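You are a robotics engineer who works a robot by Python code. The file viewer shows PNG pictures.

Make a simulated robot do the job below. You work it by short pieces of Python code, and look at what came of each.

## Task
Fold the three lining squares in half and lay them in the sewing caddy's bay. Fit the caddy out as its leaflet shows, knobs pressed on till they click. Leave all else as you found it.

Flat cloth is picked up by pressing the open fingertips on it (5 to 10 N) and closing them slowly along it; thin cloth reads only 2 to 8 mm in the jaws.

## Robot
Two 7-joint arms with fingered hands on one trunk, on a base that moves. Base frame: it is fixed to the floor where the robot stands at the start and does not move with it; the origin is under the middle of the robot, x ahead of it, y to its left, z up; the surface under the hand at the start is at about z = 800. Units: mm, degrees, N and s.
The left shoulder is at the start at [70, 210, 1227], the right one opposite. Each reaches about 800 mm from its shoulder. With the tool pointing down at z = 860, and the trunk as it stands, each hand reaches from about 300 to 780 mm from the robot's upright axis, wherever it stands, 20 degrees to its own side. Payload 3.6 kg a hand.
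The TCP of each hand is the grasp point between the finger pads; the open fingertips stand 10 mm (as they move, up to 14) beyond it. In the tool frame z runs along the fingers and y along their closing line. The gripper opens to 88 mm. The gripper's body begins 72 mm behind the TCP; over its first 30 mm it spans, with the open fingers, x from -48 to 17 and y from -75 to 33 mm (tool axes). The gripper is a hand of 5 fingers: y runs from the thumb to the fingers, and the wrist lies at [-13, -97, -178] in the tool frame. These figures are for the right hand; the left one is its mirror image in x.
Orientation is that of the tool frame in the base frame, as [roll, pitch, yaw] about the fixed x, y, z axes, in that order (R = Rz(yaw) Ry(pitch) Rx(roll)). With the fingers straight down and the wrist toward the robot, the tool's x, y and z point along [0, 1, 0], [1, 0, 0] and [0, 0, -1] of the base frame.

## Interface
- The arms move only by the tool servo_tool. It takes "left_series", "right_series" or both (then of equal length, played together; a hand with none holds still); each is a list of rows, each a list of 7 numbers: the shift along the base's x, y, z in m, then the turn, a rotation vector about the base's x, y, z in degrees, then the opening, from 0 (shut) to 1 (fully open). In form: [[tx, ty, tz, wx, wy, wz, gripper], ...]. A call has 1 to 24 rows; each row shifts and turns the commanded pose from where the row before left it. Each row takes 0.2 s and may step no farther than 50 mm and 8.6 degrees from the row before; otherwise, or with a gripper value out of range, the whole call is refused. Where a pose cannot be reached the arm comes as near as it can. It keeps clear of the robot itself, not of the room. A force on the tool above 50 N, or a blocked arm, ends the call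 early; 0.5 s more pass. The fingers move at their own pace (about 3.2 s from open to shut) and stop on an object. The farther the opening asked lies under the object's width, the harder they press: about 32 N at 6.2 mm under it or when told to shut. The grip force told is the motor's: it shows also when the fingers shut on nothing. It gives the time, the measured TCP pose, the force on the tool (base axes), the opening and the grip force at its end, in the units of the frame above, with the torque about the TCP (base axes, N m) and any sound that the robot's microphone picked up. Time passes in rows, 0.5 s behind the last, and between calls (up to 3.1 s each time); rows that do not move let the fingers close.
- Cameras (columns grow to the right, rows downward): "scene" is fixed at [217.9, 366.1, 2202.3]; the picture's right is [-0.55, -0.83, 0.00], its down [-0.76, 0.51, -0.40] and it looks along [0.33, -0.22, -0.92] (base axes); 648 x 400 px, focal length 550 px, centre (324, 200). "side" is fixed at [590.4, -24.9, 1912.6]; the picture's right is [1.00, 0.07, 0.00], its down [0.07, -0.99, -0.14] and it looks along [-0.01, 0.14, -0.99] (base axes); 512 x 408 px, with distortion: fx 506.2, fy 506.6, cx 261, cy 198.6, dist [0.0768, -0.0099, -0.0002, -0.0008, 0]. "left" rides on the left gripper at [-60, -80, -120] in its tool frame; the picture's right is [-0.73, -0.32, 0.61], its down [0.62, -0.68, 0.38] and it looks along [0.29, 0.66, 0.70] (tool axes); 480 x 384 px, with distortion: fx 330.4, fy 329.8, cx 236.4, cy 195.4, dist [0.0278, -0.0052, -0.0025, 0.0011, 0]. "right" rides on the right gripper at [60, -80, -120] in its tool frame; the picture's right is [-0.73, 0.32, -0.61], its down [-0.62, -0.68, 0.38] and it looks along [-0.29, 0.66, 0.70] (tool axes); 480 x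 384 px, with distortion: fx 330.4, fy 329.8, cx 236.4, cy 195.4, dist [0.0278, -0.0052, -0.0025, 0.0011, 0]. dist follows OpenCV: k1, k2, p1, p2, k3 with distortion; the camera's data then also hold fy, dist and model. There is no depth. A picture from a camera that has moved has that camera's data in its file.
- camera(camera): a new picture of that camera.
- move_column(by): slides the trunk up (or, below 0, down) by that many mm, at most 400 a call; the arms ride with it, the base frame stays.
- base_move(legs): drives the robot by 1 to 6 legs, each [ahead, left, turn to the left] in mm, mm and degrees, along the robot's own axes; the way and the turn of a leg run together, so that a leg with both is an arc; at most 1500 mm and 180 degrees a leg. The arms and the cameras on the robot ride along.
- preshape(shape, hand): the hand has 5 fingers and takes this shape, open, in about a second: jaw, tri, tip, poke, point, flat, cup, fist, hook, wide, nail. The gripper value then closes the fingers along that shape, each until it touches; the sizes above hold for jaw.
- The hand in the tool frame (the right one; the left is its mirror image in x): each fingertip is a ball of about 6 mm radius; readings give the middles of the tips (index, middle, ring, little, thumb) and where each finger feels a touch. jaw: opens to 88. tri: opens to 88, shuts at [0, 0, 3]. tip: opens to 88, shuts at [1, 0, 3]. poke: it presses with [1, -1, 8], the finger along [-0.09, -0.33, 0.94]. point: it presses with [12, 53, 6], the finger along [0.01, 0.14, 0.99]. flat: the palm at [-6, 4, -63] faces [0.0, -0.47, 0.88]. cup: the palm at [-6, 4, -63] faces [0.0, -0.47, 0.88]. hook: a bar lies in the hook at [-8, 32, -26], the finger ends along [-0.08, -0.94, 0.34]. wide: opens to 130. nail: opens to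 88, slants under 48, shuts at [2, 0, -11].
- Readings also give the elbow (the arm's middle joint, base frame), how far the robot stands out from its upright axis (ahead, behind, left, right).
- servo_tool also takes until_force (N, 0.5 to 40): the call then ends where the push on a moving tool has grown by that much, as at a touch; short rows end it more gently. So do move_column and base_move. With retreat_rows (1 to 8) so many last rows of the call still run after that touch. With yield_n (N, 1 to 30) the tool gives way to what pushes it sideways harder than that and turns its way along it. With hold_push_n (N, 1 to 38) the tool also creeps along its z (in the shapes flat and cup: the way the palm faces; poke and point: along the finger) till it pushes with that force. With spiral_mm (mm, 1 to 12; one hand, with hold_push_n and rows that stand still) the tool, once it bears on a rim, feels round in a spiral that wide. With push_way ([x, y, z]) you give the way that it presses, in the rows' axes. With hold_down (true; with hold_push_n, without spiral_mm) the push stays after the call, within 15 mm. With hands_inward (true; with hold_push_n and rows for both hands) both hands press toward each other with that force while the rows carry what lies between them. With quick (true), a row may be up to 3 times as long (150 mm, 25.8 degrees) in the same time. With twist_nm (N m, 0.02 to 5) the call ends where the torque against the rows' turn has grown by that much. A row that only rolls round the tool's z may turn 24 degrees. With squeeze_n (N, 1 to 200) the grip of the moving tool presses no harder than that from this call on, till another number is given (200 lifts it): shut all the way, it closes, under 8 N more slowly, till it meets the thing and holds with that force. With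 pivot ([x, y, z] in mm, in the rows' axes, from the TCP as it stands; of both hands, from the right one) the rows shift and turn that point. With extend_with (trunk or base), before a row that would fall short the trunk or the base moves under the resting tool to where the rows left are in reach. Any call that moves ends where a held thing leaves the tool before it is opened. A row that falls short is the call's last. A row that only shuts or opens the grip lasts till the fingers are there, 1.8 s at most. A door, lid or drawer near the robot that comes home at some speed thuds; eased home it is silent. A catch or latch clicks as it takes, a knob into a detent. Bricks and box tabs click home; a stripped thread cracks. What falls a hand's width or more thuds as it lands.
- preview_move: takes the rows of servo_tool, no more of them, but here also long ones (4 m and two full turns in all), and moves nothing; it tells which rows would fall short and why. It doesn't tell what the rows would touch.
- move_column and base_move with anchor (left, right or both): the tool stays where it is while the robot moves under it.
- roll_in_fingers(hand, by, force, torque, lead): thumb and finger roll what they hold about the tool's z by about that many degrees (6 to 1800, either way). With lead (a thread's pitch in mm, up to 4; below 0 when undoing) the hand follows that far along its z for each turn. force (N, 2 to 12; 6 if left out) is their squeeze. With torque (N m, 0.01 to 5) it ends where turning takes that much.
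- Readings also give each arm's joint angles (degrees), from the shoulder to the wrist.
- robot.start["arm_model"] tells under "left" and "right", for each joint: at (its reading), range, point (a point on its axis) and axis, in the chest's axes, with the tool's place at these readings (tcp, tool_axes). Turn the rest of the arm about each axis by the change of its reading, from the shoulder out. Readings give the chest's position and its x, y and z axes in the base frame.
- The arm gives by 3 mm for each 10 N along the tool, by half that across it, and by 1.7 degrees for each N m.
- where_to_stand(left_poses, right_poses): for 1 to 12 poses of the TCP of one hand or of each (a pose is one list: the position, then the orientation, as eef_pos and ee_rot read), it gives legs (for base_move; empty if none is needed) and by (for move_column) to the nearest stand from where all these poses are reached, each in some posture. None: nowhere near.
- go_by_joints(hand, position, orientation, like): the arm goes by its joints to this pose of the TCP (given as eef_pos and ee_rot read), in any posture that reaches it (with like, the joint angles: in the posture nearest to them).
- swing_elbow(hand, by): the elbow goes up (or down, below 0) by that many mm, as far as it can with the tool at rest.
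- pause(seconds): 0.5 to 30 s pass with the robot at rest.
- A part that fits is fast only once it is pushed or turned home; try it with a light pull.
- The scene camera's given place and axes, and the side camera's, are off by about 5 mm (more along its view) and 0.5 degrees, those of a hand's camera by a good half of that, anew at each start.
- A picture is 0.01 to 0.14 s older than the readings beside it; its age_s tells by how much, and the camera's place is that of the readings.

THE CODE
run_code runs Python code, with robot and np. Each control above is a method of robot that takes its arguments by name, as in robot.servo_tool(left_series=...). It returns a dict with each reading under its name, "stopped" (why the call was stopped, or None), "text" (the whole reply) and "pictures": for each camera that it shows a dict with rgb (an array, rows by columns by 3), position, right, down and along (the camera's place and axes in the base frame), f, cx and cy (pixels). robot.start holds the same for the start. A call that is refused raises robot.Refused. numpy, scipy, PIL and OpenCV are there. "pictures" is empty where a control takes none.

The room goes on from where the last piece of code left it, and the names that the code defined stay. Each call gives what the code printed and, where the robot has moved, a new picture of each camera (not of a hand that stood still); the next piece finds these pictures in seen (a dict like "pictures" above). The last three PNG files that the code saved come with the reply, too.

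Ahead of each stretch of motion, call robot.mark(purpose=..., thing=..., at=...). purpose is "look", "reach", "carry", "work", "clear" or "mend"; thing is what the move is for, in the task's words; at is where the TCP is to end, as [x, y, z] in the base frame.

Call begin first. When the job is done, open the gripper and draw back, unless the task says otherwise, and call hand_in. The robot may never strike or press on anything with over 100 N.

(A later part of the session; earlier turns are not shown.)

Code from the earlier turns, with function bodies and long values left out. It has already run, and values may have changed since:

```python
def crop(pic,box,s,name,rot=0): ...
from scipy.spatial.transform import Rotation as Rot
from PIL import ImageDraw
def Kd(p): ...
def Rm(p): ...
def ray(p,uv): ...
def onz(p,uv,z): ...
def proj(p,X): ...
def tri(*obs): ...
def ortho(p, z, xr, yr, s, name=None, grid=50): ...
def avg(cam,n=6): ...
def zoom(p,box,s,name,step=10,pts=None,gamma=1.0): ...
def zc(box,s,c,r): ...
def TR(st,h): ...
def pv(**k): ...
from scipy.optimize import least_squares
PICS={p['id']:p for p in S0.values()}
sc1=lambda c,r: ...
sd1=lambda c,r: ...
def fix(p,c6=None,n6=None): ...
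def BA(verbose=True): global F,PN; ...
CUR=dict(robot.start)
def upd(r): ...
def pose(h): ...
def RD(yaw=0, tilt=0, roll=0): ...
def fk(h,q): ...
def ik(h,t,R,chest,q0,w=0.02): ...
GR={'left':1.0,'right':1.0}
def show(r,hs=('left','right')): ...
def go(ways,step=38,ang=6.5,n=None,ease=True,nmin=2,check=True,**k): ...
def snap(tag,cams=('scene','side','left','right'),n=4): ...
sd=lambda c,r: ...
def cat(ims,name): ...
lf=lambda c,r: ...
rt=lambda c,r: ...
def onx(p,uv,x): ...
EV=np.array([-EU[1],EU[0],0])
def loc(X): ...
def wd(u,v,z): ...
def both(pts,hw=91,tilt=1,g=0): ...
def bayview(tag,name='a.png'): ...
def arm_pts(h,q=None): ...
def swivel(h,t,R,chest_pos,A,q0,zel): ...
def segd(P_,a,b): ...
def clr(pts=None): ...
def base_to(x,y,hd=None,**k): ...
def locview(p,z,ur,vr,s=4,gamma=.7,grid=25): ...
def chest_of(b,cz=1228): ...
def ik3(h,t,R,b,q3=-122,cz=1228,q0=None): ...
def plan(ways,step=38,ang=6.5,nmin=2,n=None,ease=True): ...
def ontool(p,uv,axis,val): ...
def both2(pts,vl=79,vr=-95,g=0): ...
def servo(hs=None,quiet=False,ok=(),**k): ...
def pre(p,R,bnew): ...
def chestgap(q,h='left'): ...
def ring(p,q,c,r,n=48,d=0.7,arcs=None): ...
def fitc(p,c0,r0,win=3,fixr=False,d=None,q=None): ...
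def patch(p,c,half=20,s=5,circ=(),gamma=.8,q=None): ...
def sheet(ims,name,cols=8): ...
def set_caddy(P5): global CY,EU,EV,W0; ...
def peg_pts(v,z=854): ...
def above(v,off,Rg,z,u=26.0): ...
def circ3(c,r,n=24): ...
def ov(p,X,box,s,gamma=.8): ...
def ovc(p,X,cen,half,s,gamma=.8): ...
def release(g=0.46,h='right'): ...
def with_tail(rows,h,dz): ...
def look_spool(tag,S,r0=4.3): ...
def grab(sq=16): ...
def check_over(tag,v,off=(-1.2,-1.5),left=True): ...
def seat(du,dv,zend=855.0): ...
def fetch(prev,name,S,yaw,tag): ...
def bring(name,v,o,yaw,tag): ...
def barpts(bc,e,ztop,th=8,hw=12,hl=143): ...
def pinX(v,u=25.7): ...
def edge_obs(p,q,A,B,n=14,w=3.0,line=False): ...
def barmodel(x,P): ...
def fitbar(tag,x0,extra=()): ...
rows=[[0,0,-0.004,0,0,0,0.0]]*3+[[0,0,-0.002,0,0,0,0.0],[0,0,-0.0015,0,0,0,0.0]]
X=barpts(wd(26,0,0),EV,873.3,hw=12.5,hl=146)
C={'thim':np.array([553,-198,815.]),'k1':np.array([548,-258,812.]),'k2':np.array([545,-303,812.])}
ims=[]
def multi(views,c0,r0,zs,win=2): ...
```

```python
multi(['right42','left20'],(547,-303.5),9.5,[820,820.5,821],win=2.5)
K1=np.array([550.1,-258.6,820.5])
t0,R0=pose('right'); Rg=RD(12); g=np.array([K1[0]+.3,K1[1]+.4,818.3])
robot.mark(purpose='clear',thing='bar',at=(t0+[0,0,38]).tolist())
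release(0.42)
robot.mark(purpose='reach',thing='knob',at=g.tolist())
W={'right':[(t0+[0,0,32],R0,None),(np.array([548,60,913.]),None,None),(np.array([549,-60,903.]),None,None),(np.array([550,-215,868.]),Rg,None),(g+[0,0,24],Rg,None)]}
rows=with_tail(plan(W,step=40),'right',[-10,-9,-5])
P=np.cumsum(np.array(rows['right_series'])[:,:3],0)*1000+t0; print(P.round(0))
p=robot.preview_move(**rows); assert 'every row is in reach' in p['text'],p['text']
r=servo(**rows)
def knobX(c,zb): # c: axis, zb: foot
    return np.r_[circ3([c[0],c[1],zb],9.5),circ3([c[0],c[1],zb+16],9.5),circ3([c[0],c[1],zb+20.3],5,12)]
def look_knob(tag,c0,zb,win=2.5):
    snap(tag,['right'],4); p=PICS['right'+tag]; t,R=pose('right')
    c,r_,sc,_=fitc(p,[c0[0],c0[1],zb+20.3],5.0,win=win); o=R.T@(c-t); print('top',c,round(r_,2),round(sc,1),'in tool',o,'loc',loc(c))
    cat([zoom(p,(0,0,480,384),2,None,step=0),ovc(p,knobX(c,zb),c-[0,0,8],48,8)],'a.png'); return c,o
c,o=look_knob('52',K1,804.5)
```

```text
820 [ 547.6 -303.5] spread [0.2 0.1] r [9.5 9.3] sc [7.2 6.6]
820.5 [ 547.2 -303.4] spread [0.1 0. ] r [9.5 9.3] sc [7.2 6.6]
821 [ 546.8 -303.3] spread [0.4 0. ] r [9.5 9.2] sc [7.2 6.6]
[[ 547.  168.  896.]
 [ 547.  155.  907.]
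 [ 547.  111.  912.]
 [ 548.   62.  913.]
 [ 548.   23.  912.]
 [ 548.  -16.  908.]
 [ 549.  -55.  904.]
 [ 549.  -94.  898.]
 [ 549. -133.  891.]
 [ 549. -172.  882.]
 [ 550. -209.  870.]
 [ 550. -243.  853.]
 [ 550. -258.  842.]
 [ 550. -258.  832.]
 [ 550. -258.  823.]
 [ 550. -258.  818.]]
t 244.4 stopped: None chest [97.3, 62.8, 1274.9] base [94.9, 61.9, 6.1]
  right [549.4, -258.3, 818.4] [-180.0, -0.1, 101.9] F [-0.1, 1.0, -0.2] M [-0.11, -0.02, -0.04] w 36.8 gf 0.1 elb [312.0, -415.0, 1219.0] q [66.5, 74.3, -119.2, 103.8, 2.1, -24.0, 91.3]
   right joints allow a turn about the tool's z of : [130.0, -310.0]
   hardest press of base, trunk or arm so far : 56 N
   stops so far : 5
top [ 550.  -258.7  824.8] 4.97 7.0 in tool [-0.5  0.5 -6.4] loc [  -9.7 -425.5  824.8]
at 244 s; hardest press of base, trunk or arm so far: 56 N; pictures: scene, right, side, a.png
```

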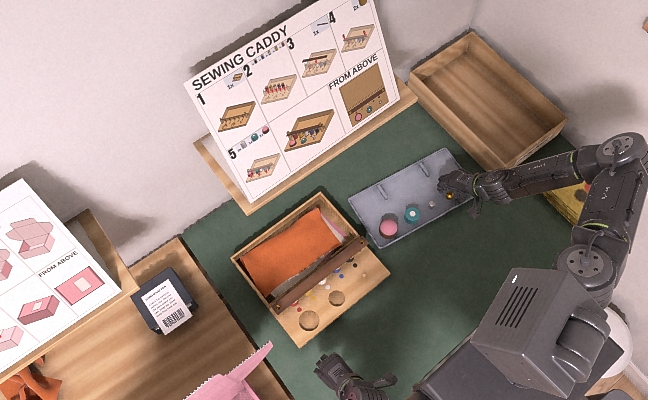

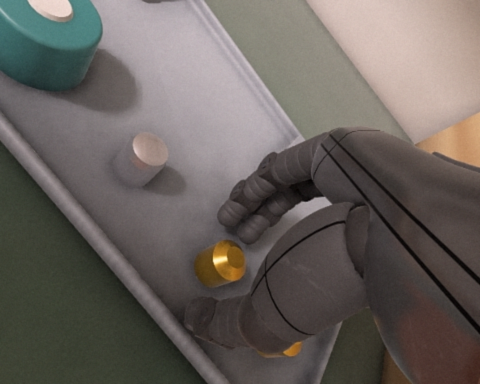

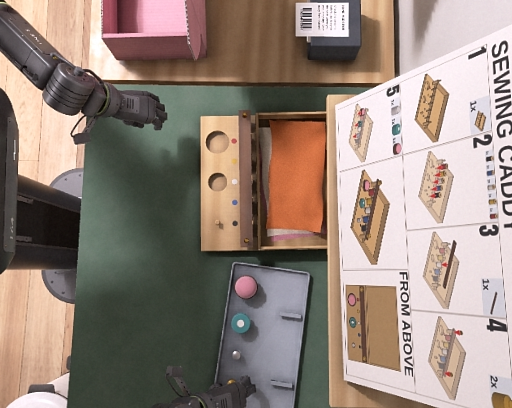

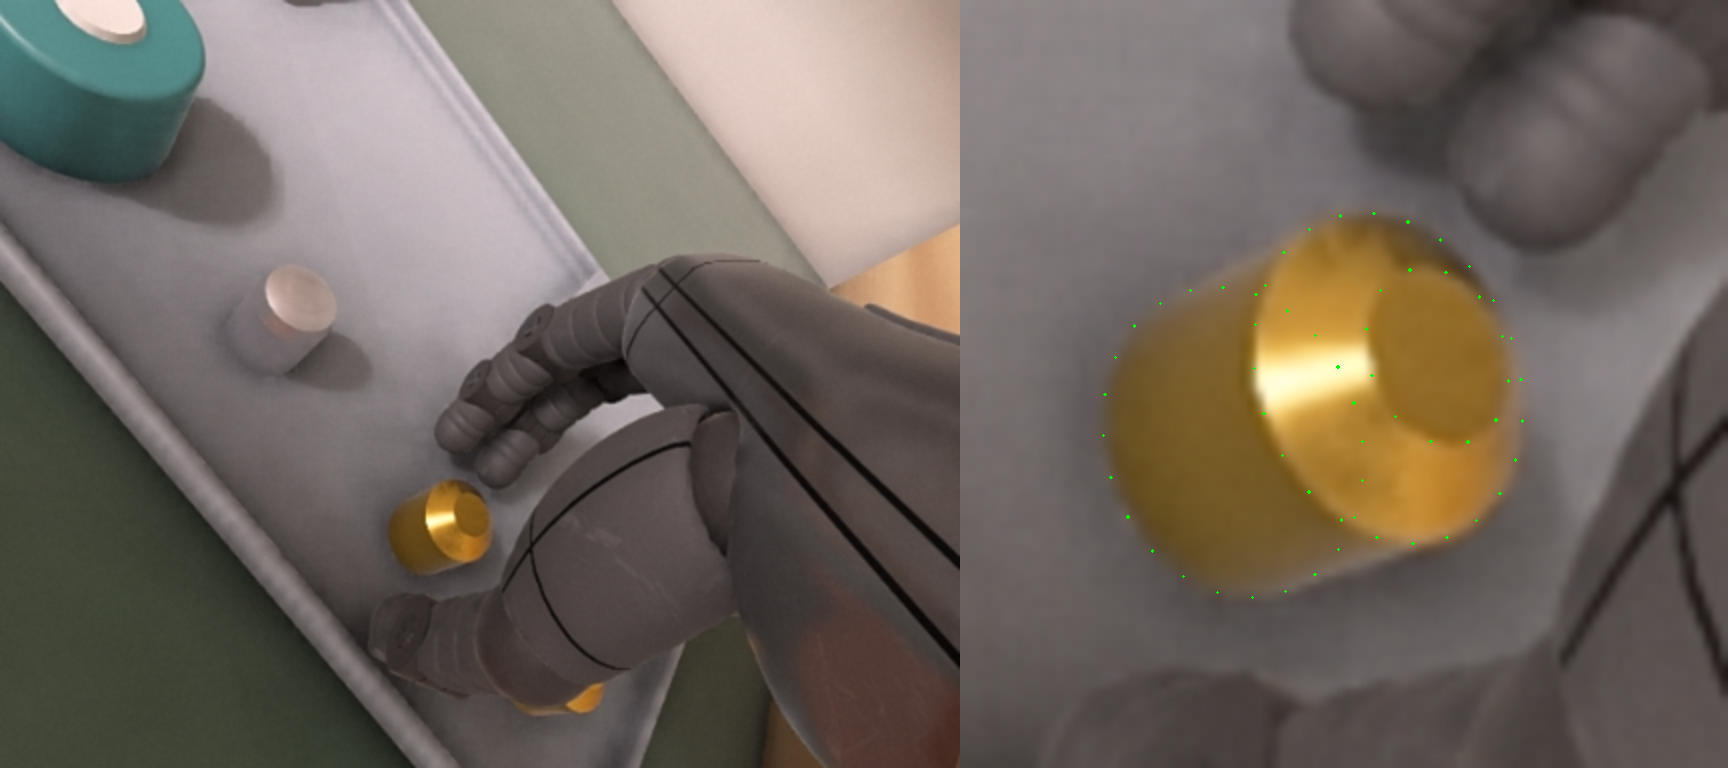

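```python
grab(30); print(CUR['right_fingertips'])
c,o=look_knob('53',K1,804.5)
```

```text
w 9.4 gf 23.4 touch [[5.3, 8.1, 2.7], [-8.5, 13.6, 4.3], None, None, [-2.2, -2.7, 0.8]]
[[8.5, 6.6, 1.8], [-9.7, 15.5, 4.4], [-20.0, -5.9, -51.3], [-29.6, -6.4, -57.3], [-1.9, -7.6, 0.9]]
top [ 550.6 -257.4  824.8] 4.59 6.5 in tool [ 0.7  1.3 -6.5] loc [  -9.1 -424.3  824.8]
at 246 s; hardest press of base, trunk or arm so far: 56 N; pictures: scene, right, side, a.png
```

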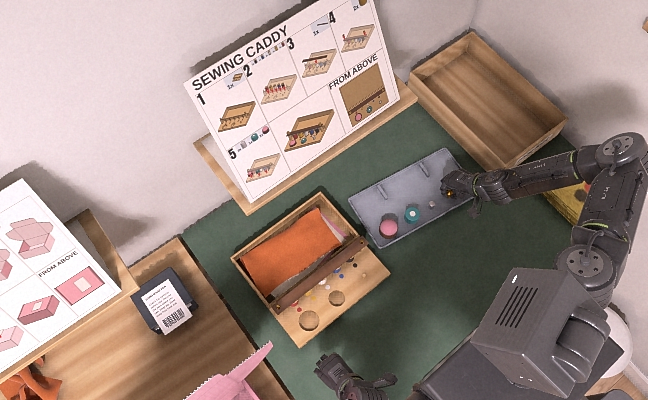

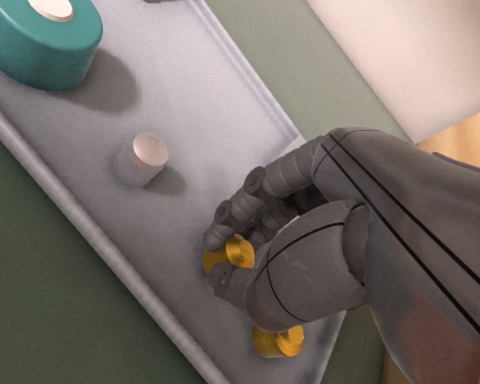

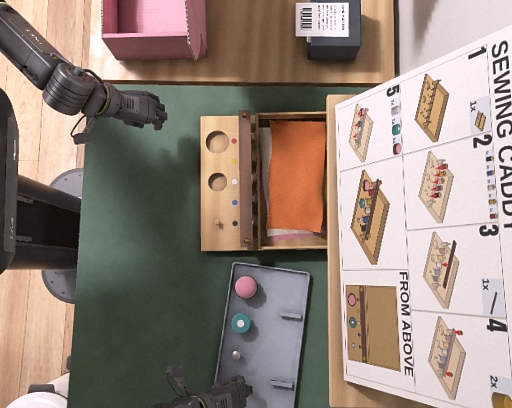

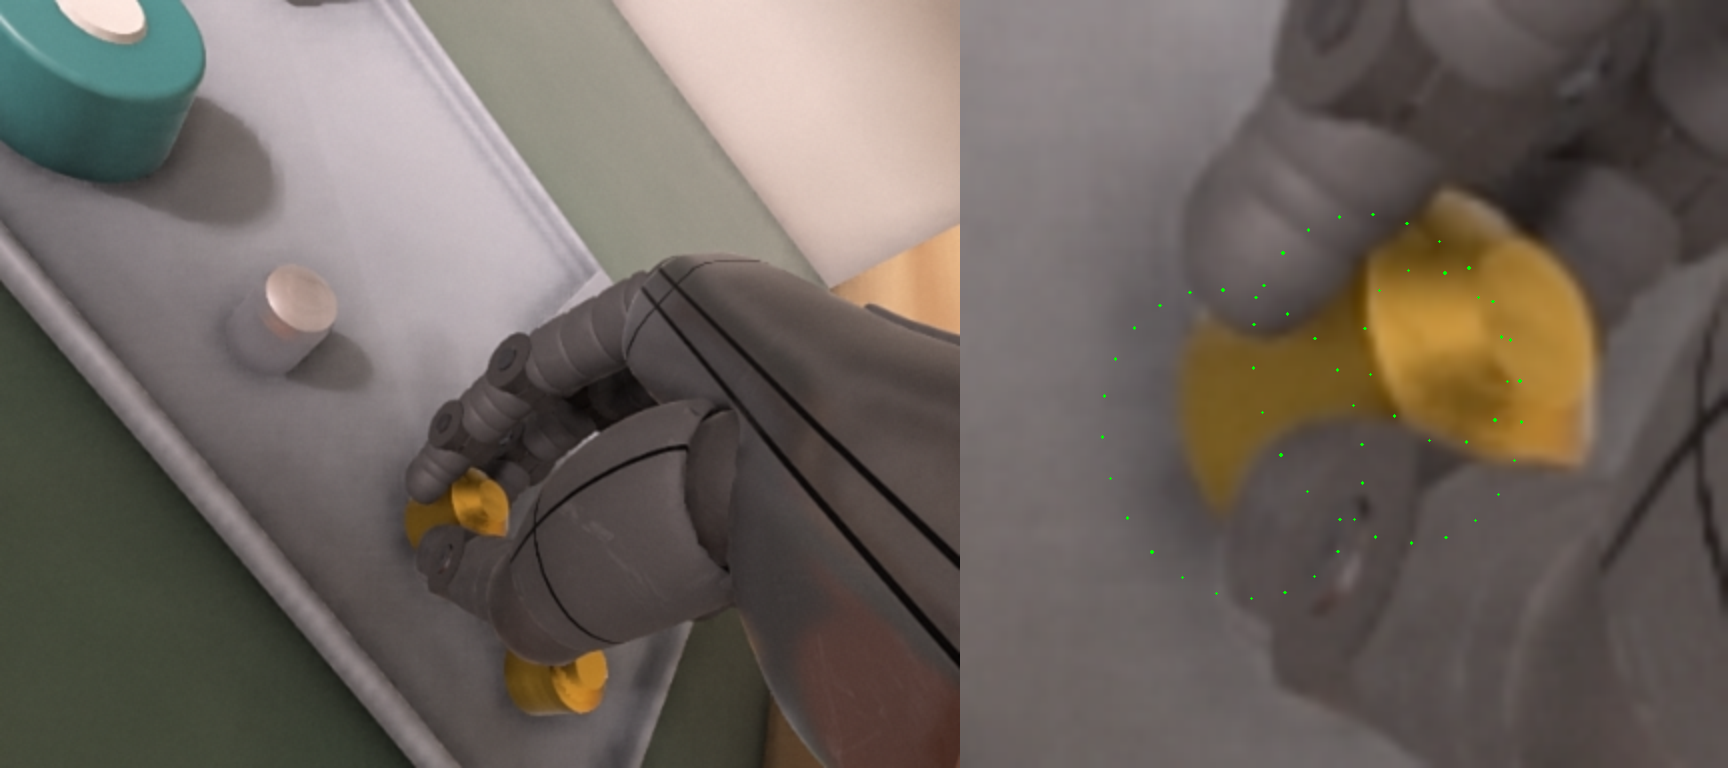

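```python
p=PICS['right53']; u,v=proj(fix(p),c-[0,0,8])[0]
box=(195,225,265,295)
zoom(p,box,14,'a.png',step=5,gamma=.7)
```

```text
at 246 s; hardest press of base, trunk or arm so far: 56 N; pictures: a.png
```

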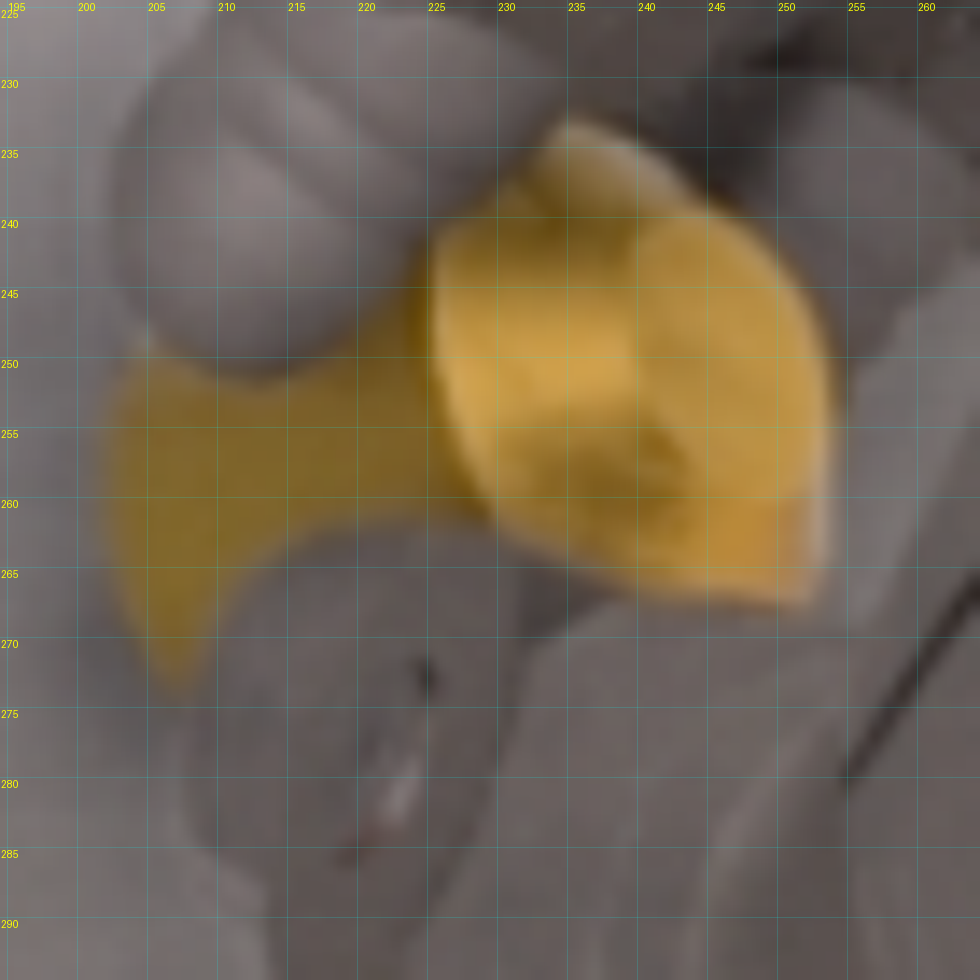

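```python
def fit_circles(p,groups,x0,prior=None):
    # x: foot centre in tool frame (3), tilt about tool x,y (deg); groups: (height, radius, uv list)
    q=fix(p); t,R=p['tool']; a=np.linspace(0,2*np.pi,720)
    def pts(x,h,r):
        Rk=Rot.from_rotvec(np.radians([x[3],x[4],0])).as_matrix(); L=np.c_[r*np.cos(a),r*np.sin(a),np.full(a.size,-h)]@Rk.T+x[:3]; return L@R.T+t
    def res(x):
        o=[]
        for h,r,uvs in groups:
            C=proj(q,pts(x,h,r)); cen=C.mean(0)
            for uv in uvs:
                i=np.argmin(np.linalg.norm(C-uv,axis=1)); d=C[(i+1)%719]-C[i-1 if i else 718]; nn=np.array([-d[1],d[0]]); nn/=np.linalg.norm(nn); nn*=np.sign(nn@(C[i]-cen)); o.append((uv-C[i])@nn)
        if prior: o+=list(prior(x))
        return np.array(o)
    s=least_squares(res,x0,diff_step=1e-3,x_scale=1); print('foot in tool',s.x[:3],'tilt',s.x[3:],'rms',np.sqrt(np.mean(s.fun**2)).round(2))
    return s.x,np.concatenate([pts(s.x,h,r)[::24] for h,r,_ in groups])
G=[(16,9.5,np.array([(225.2,242),(225.3,250),(227,256),(229.5,261.5),(235,233),(239,234.3),(243,237.5),(253.5,260),(253,266)])),
   (20.3,5,np.array([(239.6,245),(239.8,250),(241,254.5),(243,240),(247,240.3),(251,244.5),(253.5,251)])),
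   (0,9.5,np.array([(203,252),(202,258),(202.6,264),(204.5,270),(206.5,274)]))]
x,X=fit_circles(p,G,np.array([-1.5,5,13.5,2,2.]),prior=lambda x:[0.5*(x[2]-13)])
ov(p,X,box,12,.7).save('a.png')
```

```text
foot in tool [-2.   3.8 12.4] tilt [8.1 5.5] rms 0.28
at 246 s; hardest press of base, trunk or arm so far: 56 N; pictures: a.png
```

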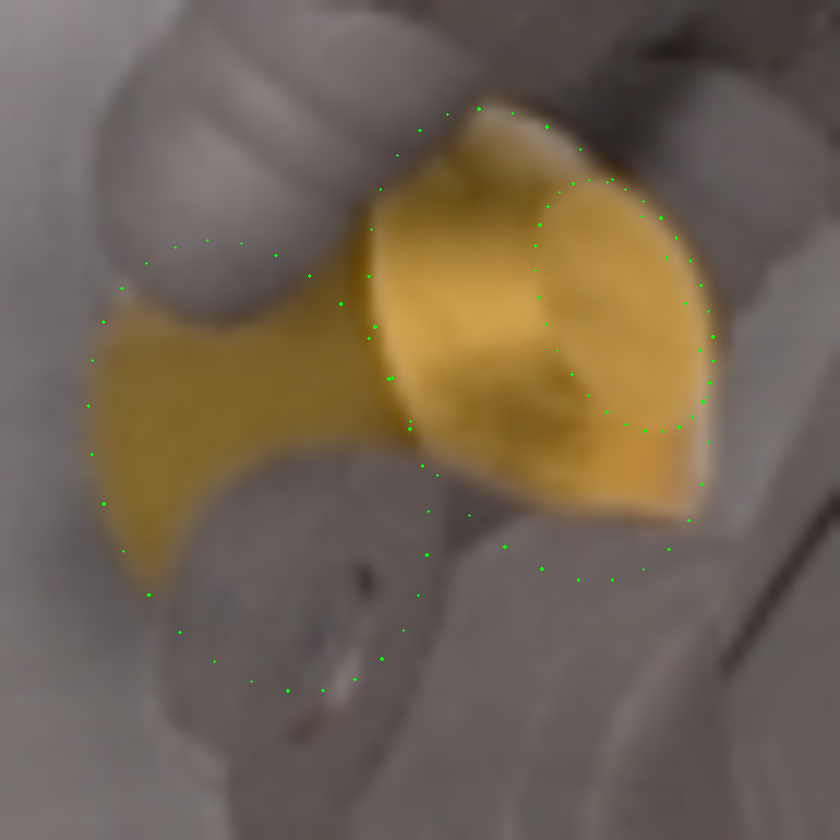

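```python
def knob_target(x,P,yaw):
    Rk=Rot.from_rotvec(np.radians([x[3],x[4],0])).as_matrix(); R=RD(yaw)@Rk.T; return P-R@x[:3],R
t0,R0=pose('right'); T,Rg=knob_target(x,wd(26,-133,890),15)
robot.mark(purpose='carry',thing='knob',at=(T-[0,0,14]).tolist())
W={'right':[(t0+[0,0,36],R0,None),(np.array([552,-170,890.]),None,None),(T+[0,-45,14],Rg,None),(T,Rg,None)]}
rows=plan(W,step=38)
P=np.cumsum(np.array(rows['right_series'])[:,:3],0)*1000+t0; print(P.round(0))
p=robot.preview_move(**rows); assert 'every row is in reach' in p['text'],p['text']
r=servo(**rows); print(CUR['right_fingertips'])
snap('54',['right'],5); p=PICS['right54']
def knobXt(p,x):
    t,R=p['tool']; Rk=Rot.from_rotvec(np.radians([x[3],x[4],0])).as_matrix()
    L=np.r_[circ3([0,0,0],9.5),circ3([0,0,-16],9.5),circ3([0,0,-20.3],5,12)]@Rk.T+x[:3]; return L@R.T+t
cat([ov(p,np.r_[knobXt(p,x),pinX(-133,26)],(165,215,275,315),9,.7)],'a.png')
```

```text
[[ 549. -258.  840.]
 [ 550. -253.  864.]
 [ 551. -221.  878.]
 [ 552. -180.  888.]
 [ 552. -146.  896.]
 [ 553. -112.  903.]
 [ 553.  -78.  909.]
 [ 553.  -44.  914.]
 [ 553.  -10.  916.]
 [ 553.   23.  908.]
 [ 553.   38.  902.]]
t 248.1 stopped: stopped in row 6 (right hand): the held thing left the tool; the commanded pose is now the measured one chest [97.7, 63.6, 1275.6] base [94.9, 61.9, 6.1]
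  right [552.6, -135.6, 897.7] [178.3, 1.3, 102.9] F [-0.1, 0.3, 0.5] M [-0.06, 0.01, 0.0] w 0.0 gf 3.0 elb [352.0, -394.0, 1227.0] q [75.3, 67.1, -116.8, 123.4, 14.4, -49.8, 85.4]
   right joints allow a turn about the tool's z of : [90.0, -40.0]
   hardest press of base, trunk or arm so far : 56 N
   stops so far : 5
   stopped in row 6 (right hand) : the held thing left the tool; the commanded pose is now the measured one
Traceback (most recent call last):
  File "code111", line 9, in <module>
    r=servo(**rows); print(CUR['right_fingertips'])
  File "code59", line 7, in servo
    raise RuntimeError('unexpected: %s'%r['stopped'])
RuntimeError: unexpected: stopped in row 6 (right hand): the held thing left the tool; the commanded pose is now the measured one
at 248 s; hardest press of base, trunk or arm so far: 56 N; pictures: scene, right, side
```

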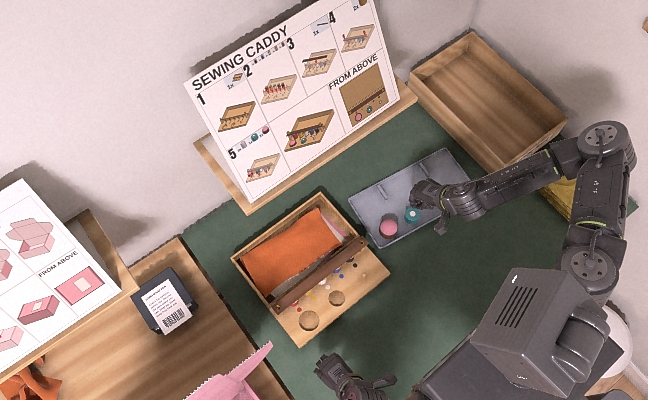

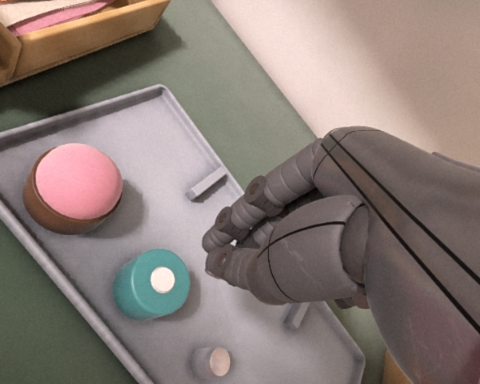

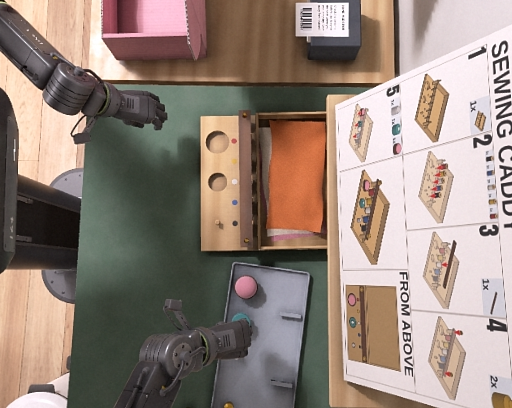

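```python
print(CUR['text'][-900:])
snap('55',['right','scene','side','left'],6)
zoom(PICS['scene55'],(330,90,580,290),6,'a.png',step=20,gamma=.75)
zoom(PICS['side55'],(150,240,350,408),7,'b.png',step=20,gamma=.75)
zoom(PICS['right55'],(0,0,480,384),3,'c.png',step=0,gamma=.7)
```

```text
right_eef_pos: [552.6, -135.6, 897.7]
right_ee_rot: [178.3, 1.3, 102.9]
right_force: [-0.1, 0.3, 0.5]
right_moment: [-0.06, 0.01, 0.0]
right_gripper_width: 0.0
right_grip_force: 3.0
right_shape: tri
right_fingertips: [[8.4, 8.0, 3.8], [-7.8, 0.0, 1.2], [-21.3, -5.9, -46.2], [-31.3, -7.7, -52.8], [2.2, -0.7, 2.6]]
right_joint angles: [75.3, 67.1, -116.8, 123.4, 14.4, -49.8, 85.4]
right_elbow: [352.0, -394.0, 1227.0]
right joints allow a turn about the tool's z of: [90.0, -40.0]
trunk travel left (down, up): [-811.0, 129.0]
robot x, y, heading: [94.9, 61.9, 6.1]
stands out: [470.0, 270.0, 470.0, 560.0]
chest position: [97.7, 63.6, 1275.6]
chest axes: [[0.9942, 0.1078, -0.0013], [-0.1078, 0.9942, 0.0], [0.0013, 0.0001, 1.0]]
hardest press of base, trunk or arm so far: 56 N
stops so far: 5
stopped in row 6 (right hand): the held thing left the tool; the commanded pose is now the measured one
at 249 s; hardest press of base, trunk or arm so far: 56 N; pictures: a.png, b.png, c.png
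```

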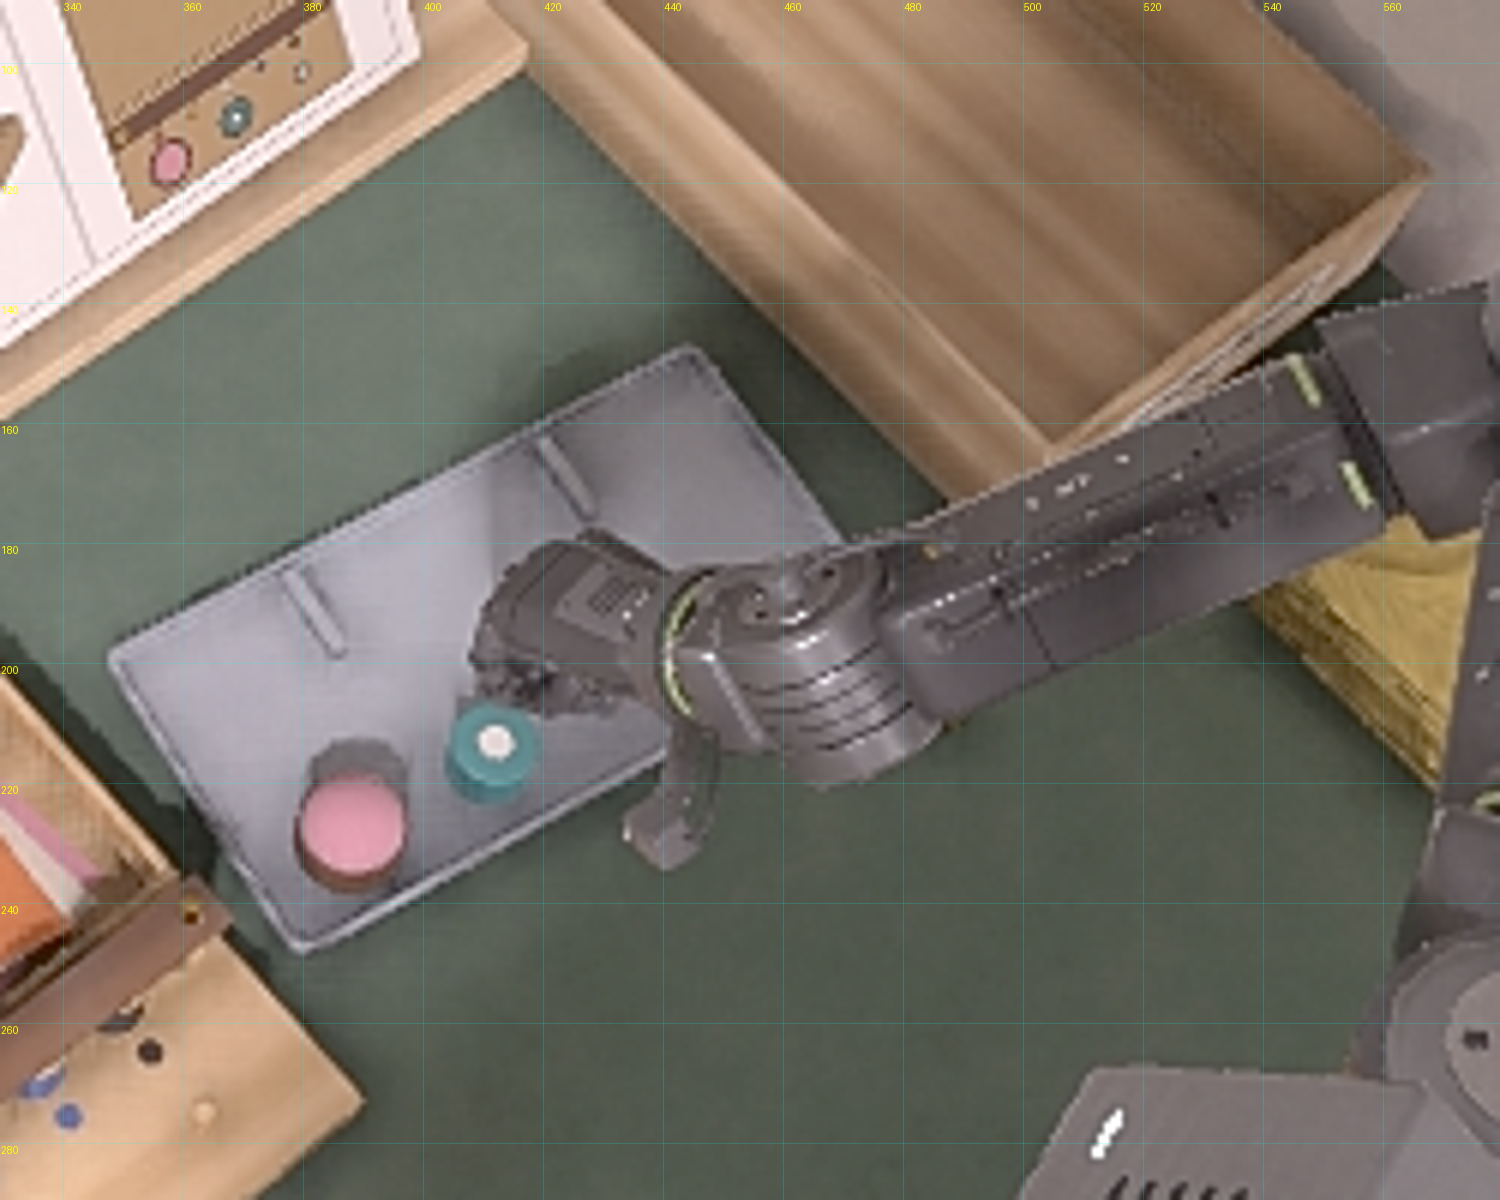

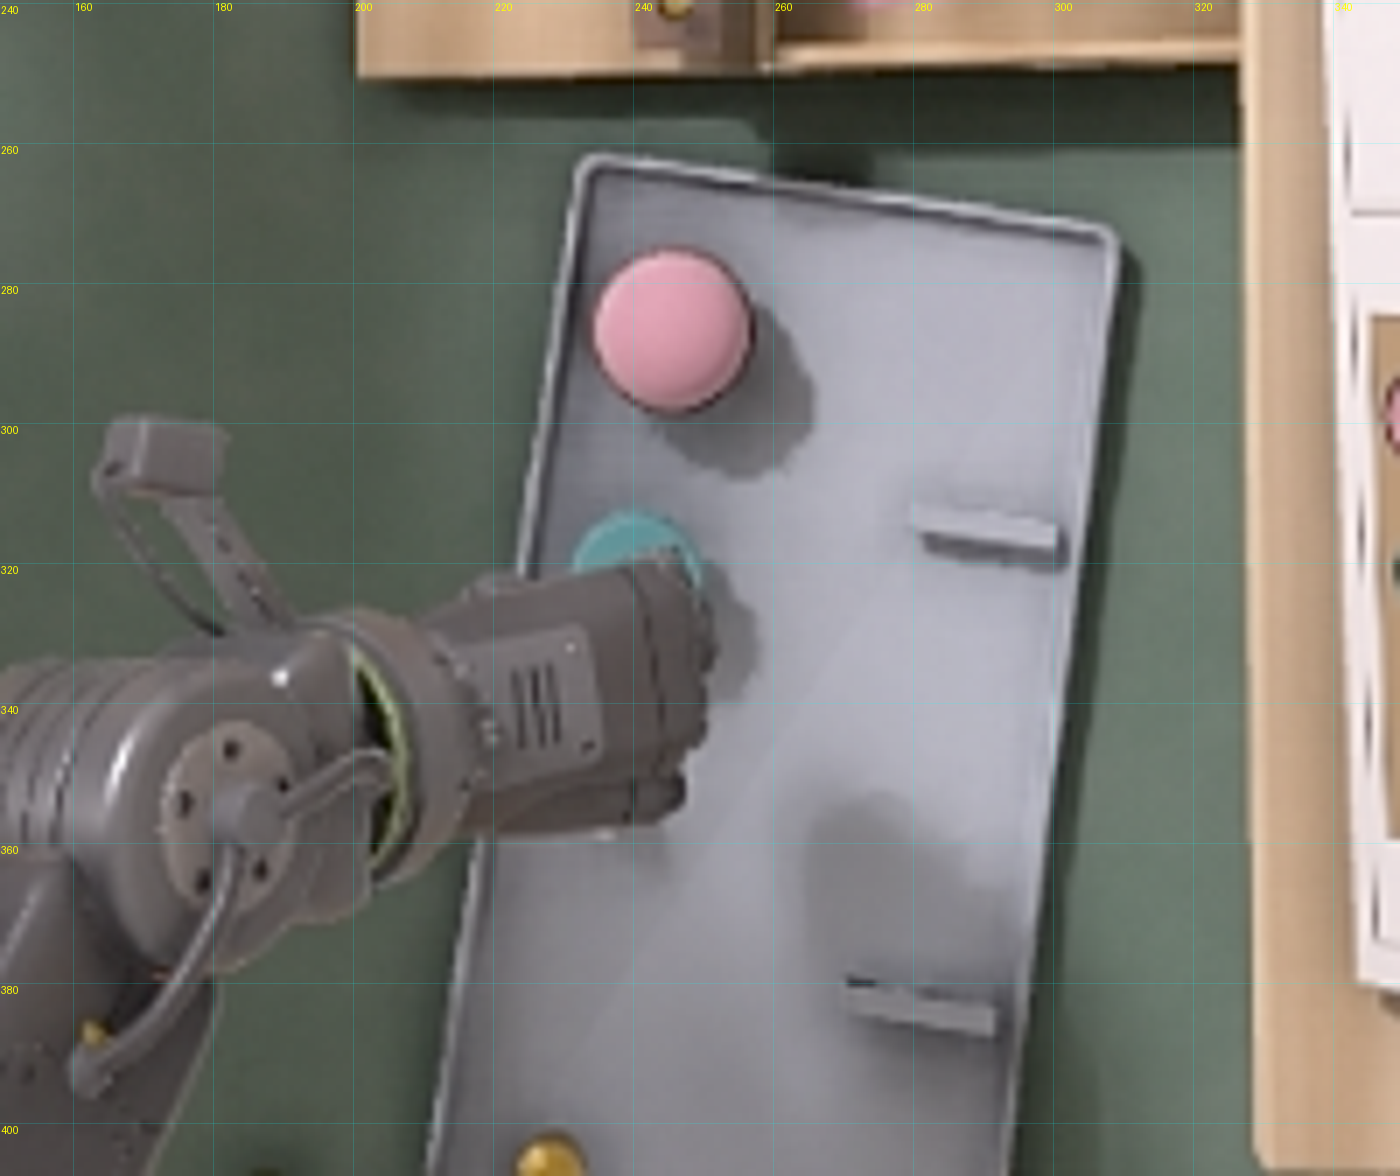

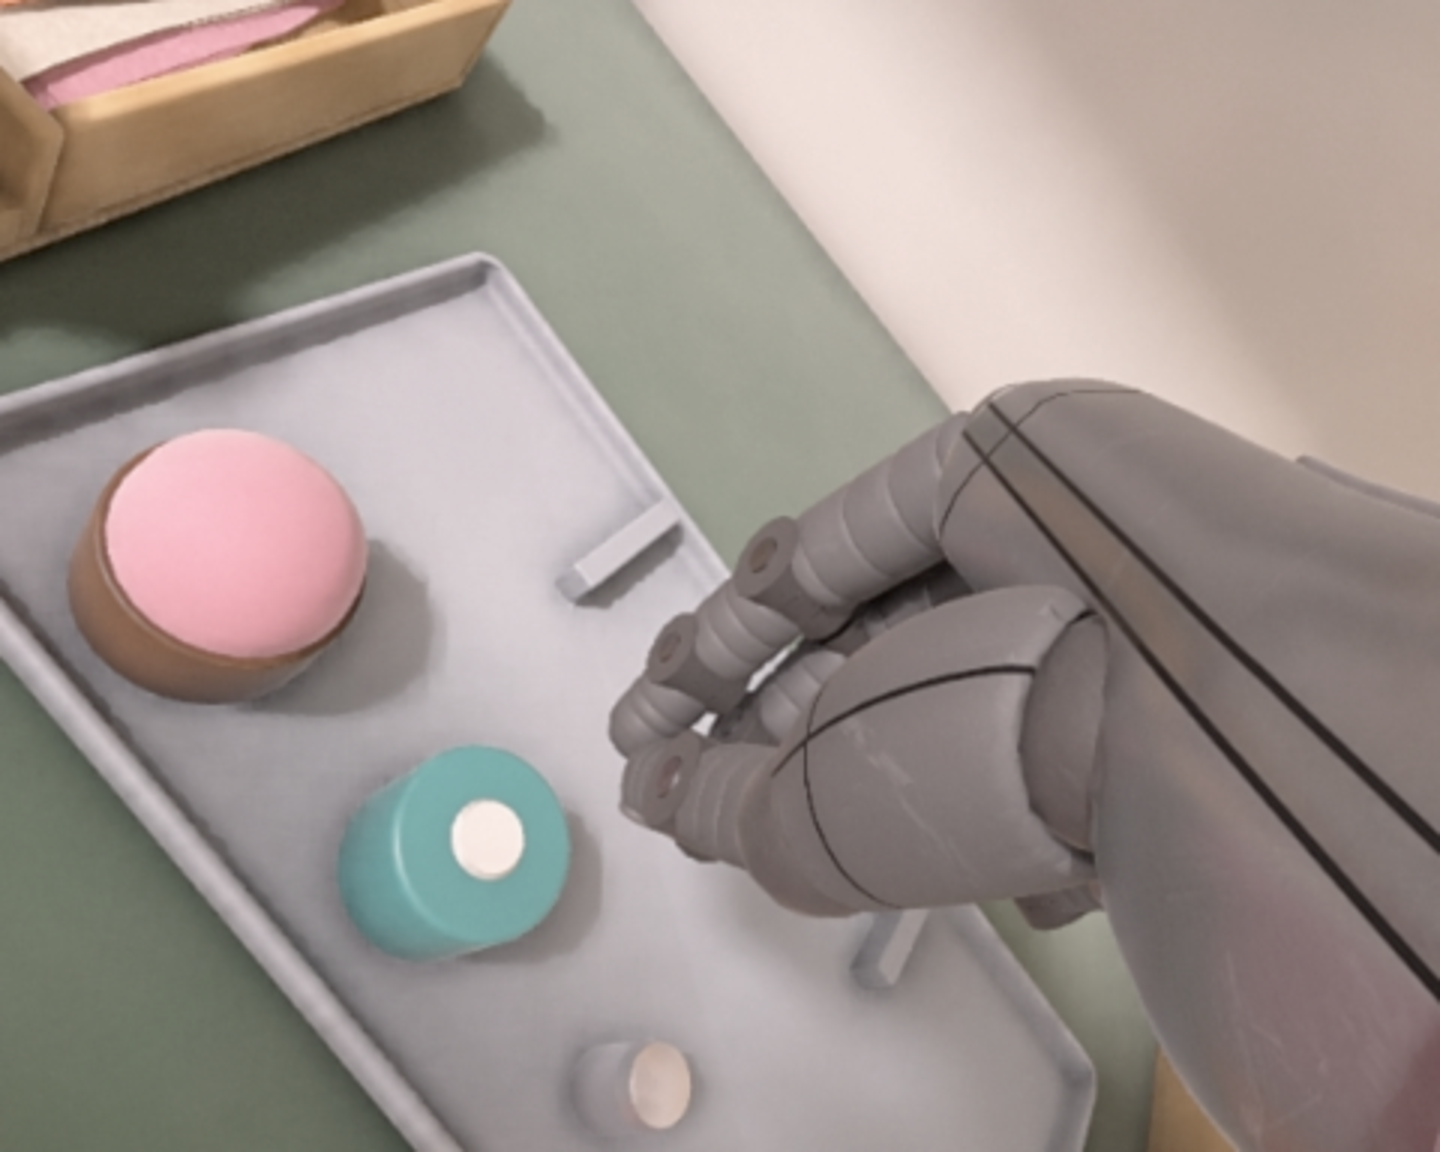

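```python
print(onz(fix(PICS['scene55']),(488,210.5),810),onz(fix(PICS['side55']),(186,409),810))
snap('56',['scene','side'],6)
cat([zoom(PICS[k],(465,190,515,235),10,None,step=0,gamma=.6) for k in('scene49','scene55','scene56')],'a.png')
cat([zoom(PICS[k],(160,378,215,408),10,None,step=0,gamma=.6) for k in('side47','side55','side56')],'b.png')
```

```text
[ 454.8 -318.6  810. ] [ 460.7 -314.   810. ]
at 249 s; hardest press of base, trunk or arm so far: 56 N; pictures: a.png, b.png
```

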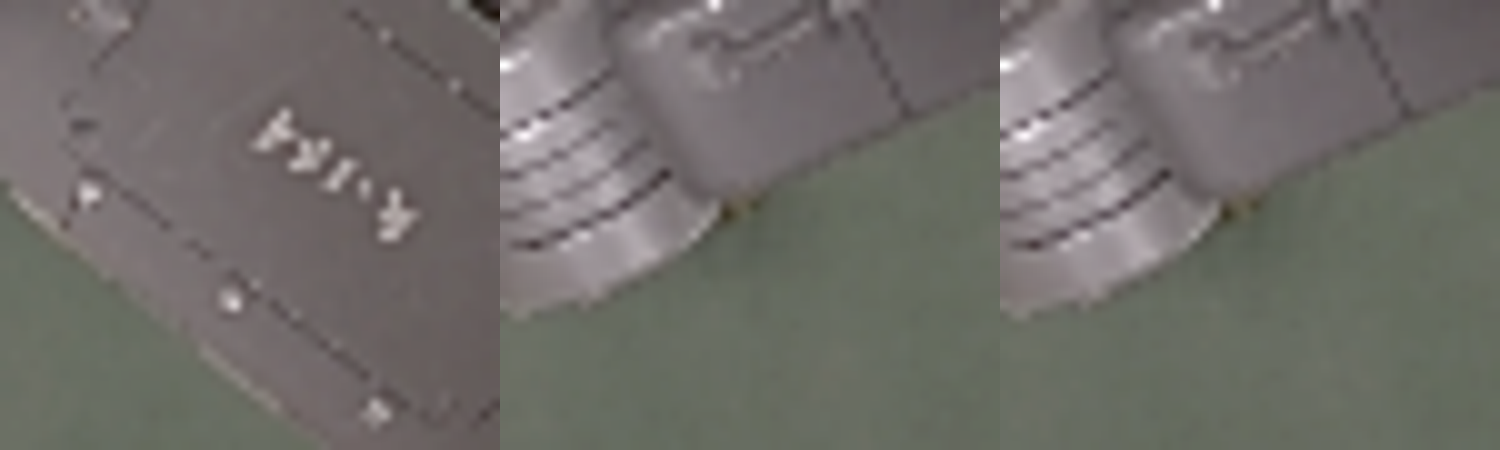

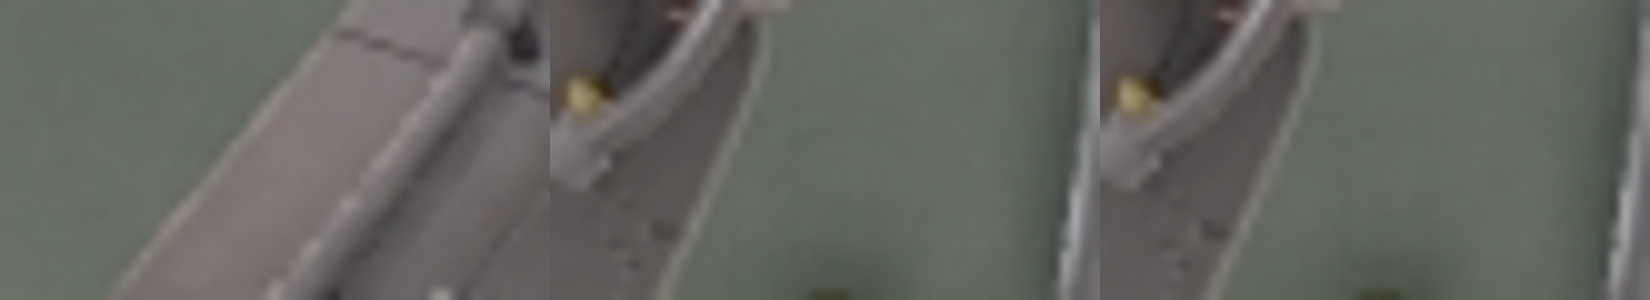

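```python
K2=np.array([547.2,-303.4,820.5])
t0,R0=pose('right'); Rg=RD(8); g=np.array([K2[0]+.5,K2[1]+.3,818.0])
robot.mark(purpose='reach',thing='knob',at=g.tolist())
W={'right':[(np.array([549,-262,872.]),Rg,0.40),(g+[0,0,26],Rg,0.40)]}
rows=with_tail(plan(W,step=24),'right',[-10,-9,-5,-2])
for a in rows['right_series']: a[6]=0.40
P=np.cumsum(np.array(rows['right_series'])[:,:3],0)*1000+t0; print(P.round(0))
p=robot.preview_move(**rows); assert 'every row is in reach' in p['text'],p['text']
r=servo(**rows,squeeze_n=8); GR['right']=0.40
print(CUR['right_fingertips'])
c,o=look_knob('57',K2,804.5)
snap('57',['scene'],6)
zoom(PICS['scene57'],(465,185,515,235),16,'b.png',step=0,gamma=.6)
```

```text
[[ 552. -149.  897.]
 [ 552. -172.  895.]
 [ 551. -195.  892.]
 [ 550. -216.  886.]
 [ 550. -237.  880.]
 [ 549. -258.  874.]
 [ 549. -277.  864.]
 [ 548. -295.  851.]
 [ 548. -303.  844.]
 [ 548. -303.  834.]
 [ 548. -303.  825.]
 [ 548. -303.  820.]
 [ 548. -303.  818.]]
t 252.3 stopped: None chest [97.2, 62.6, 1275.3] base [94.9, 61.9, 6.1]
  right [547.3, -303.7, 817.9] [-179.9, -0.1, 98.1] F [0.2, 0.1, 0.6] M [-0.03, 0.07, 0.03] w 35.3 gf 0.0 elb [295.0, -423.0, 1225.0] q [64.6, 77.9, -117.5, 100.0, 1.6, -19.5, 92.6]
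   right joints allow a turn about the tool's z of : [140.0, -310.0]
   hardest press of base, trunk or arm so far : 56 N
   stops so far : 5
[[6.1, 22.7, 3.9], [-6.7, 23.3, 3.3], [-21.3, -5.9, -46.2], [-29.8, -6.8, -52.1], [0.4, -23.6, 2.2]]
top [ 546.8 -303.4  824.8] 4.97 7.0 in tool [ 0.4 -0.4 -6.9] loc [ -16.9 -469.8  824.8]
at 252 s; hardest press of base, trunk or arm so far: 56 N; pictures: scene, right, side, a.png, b.png
```

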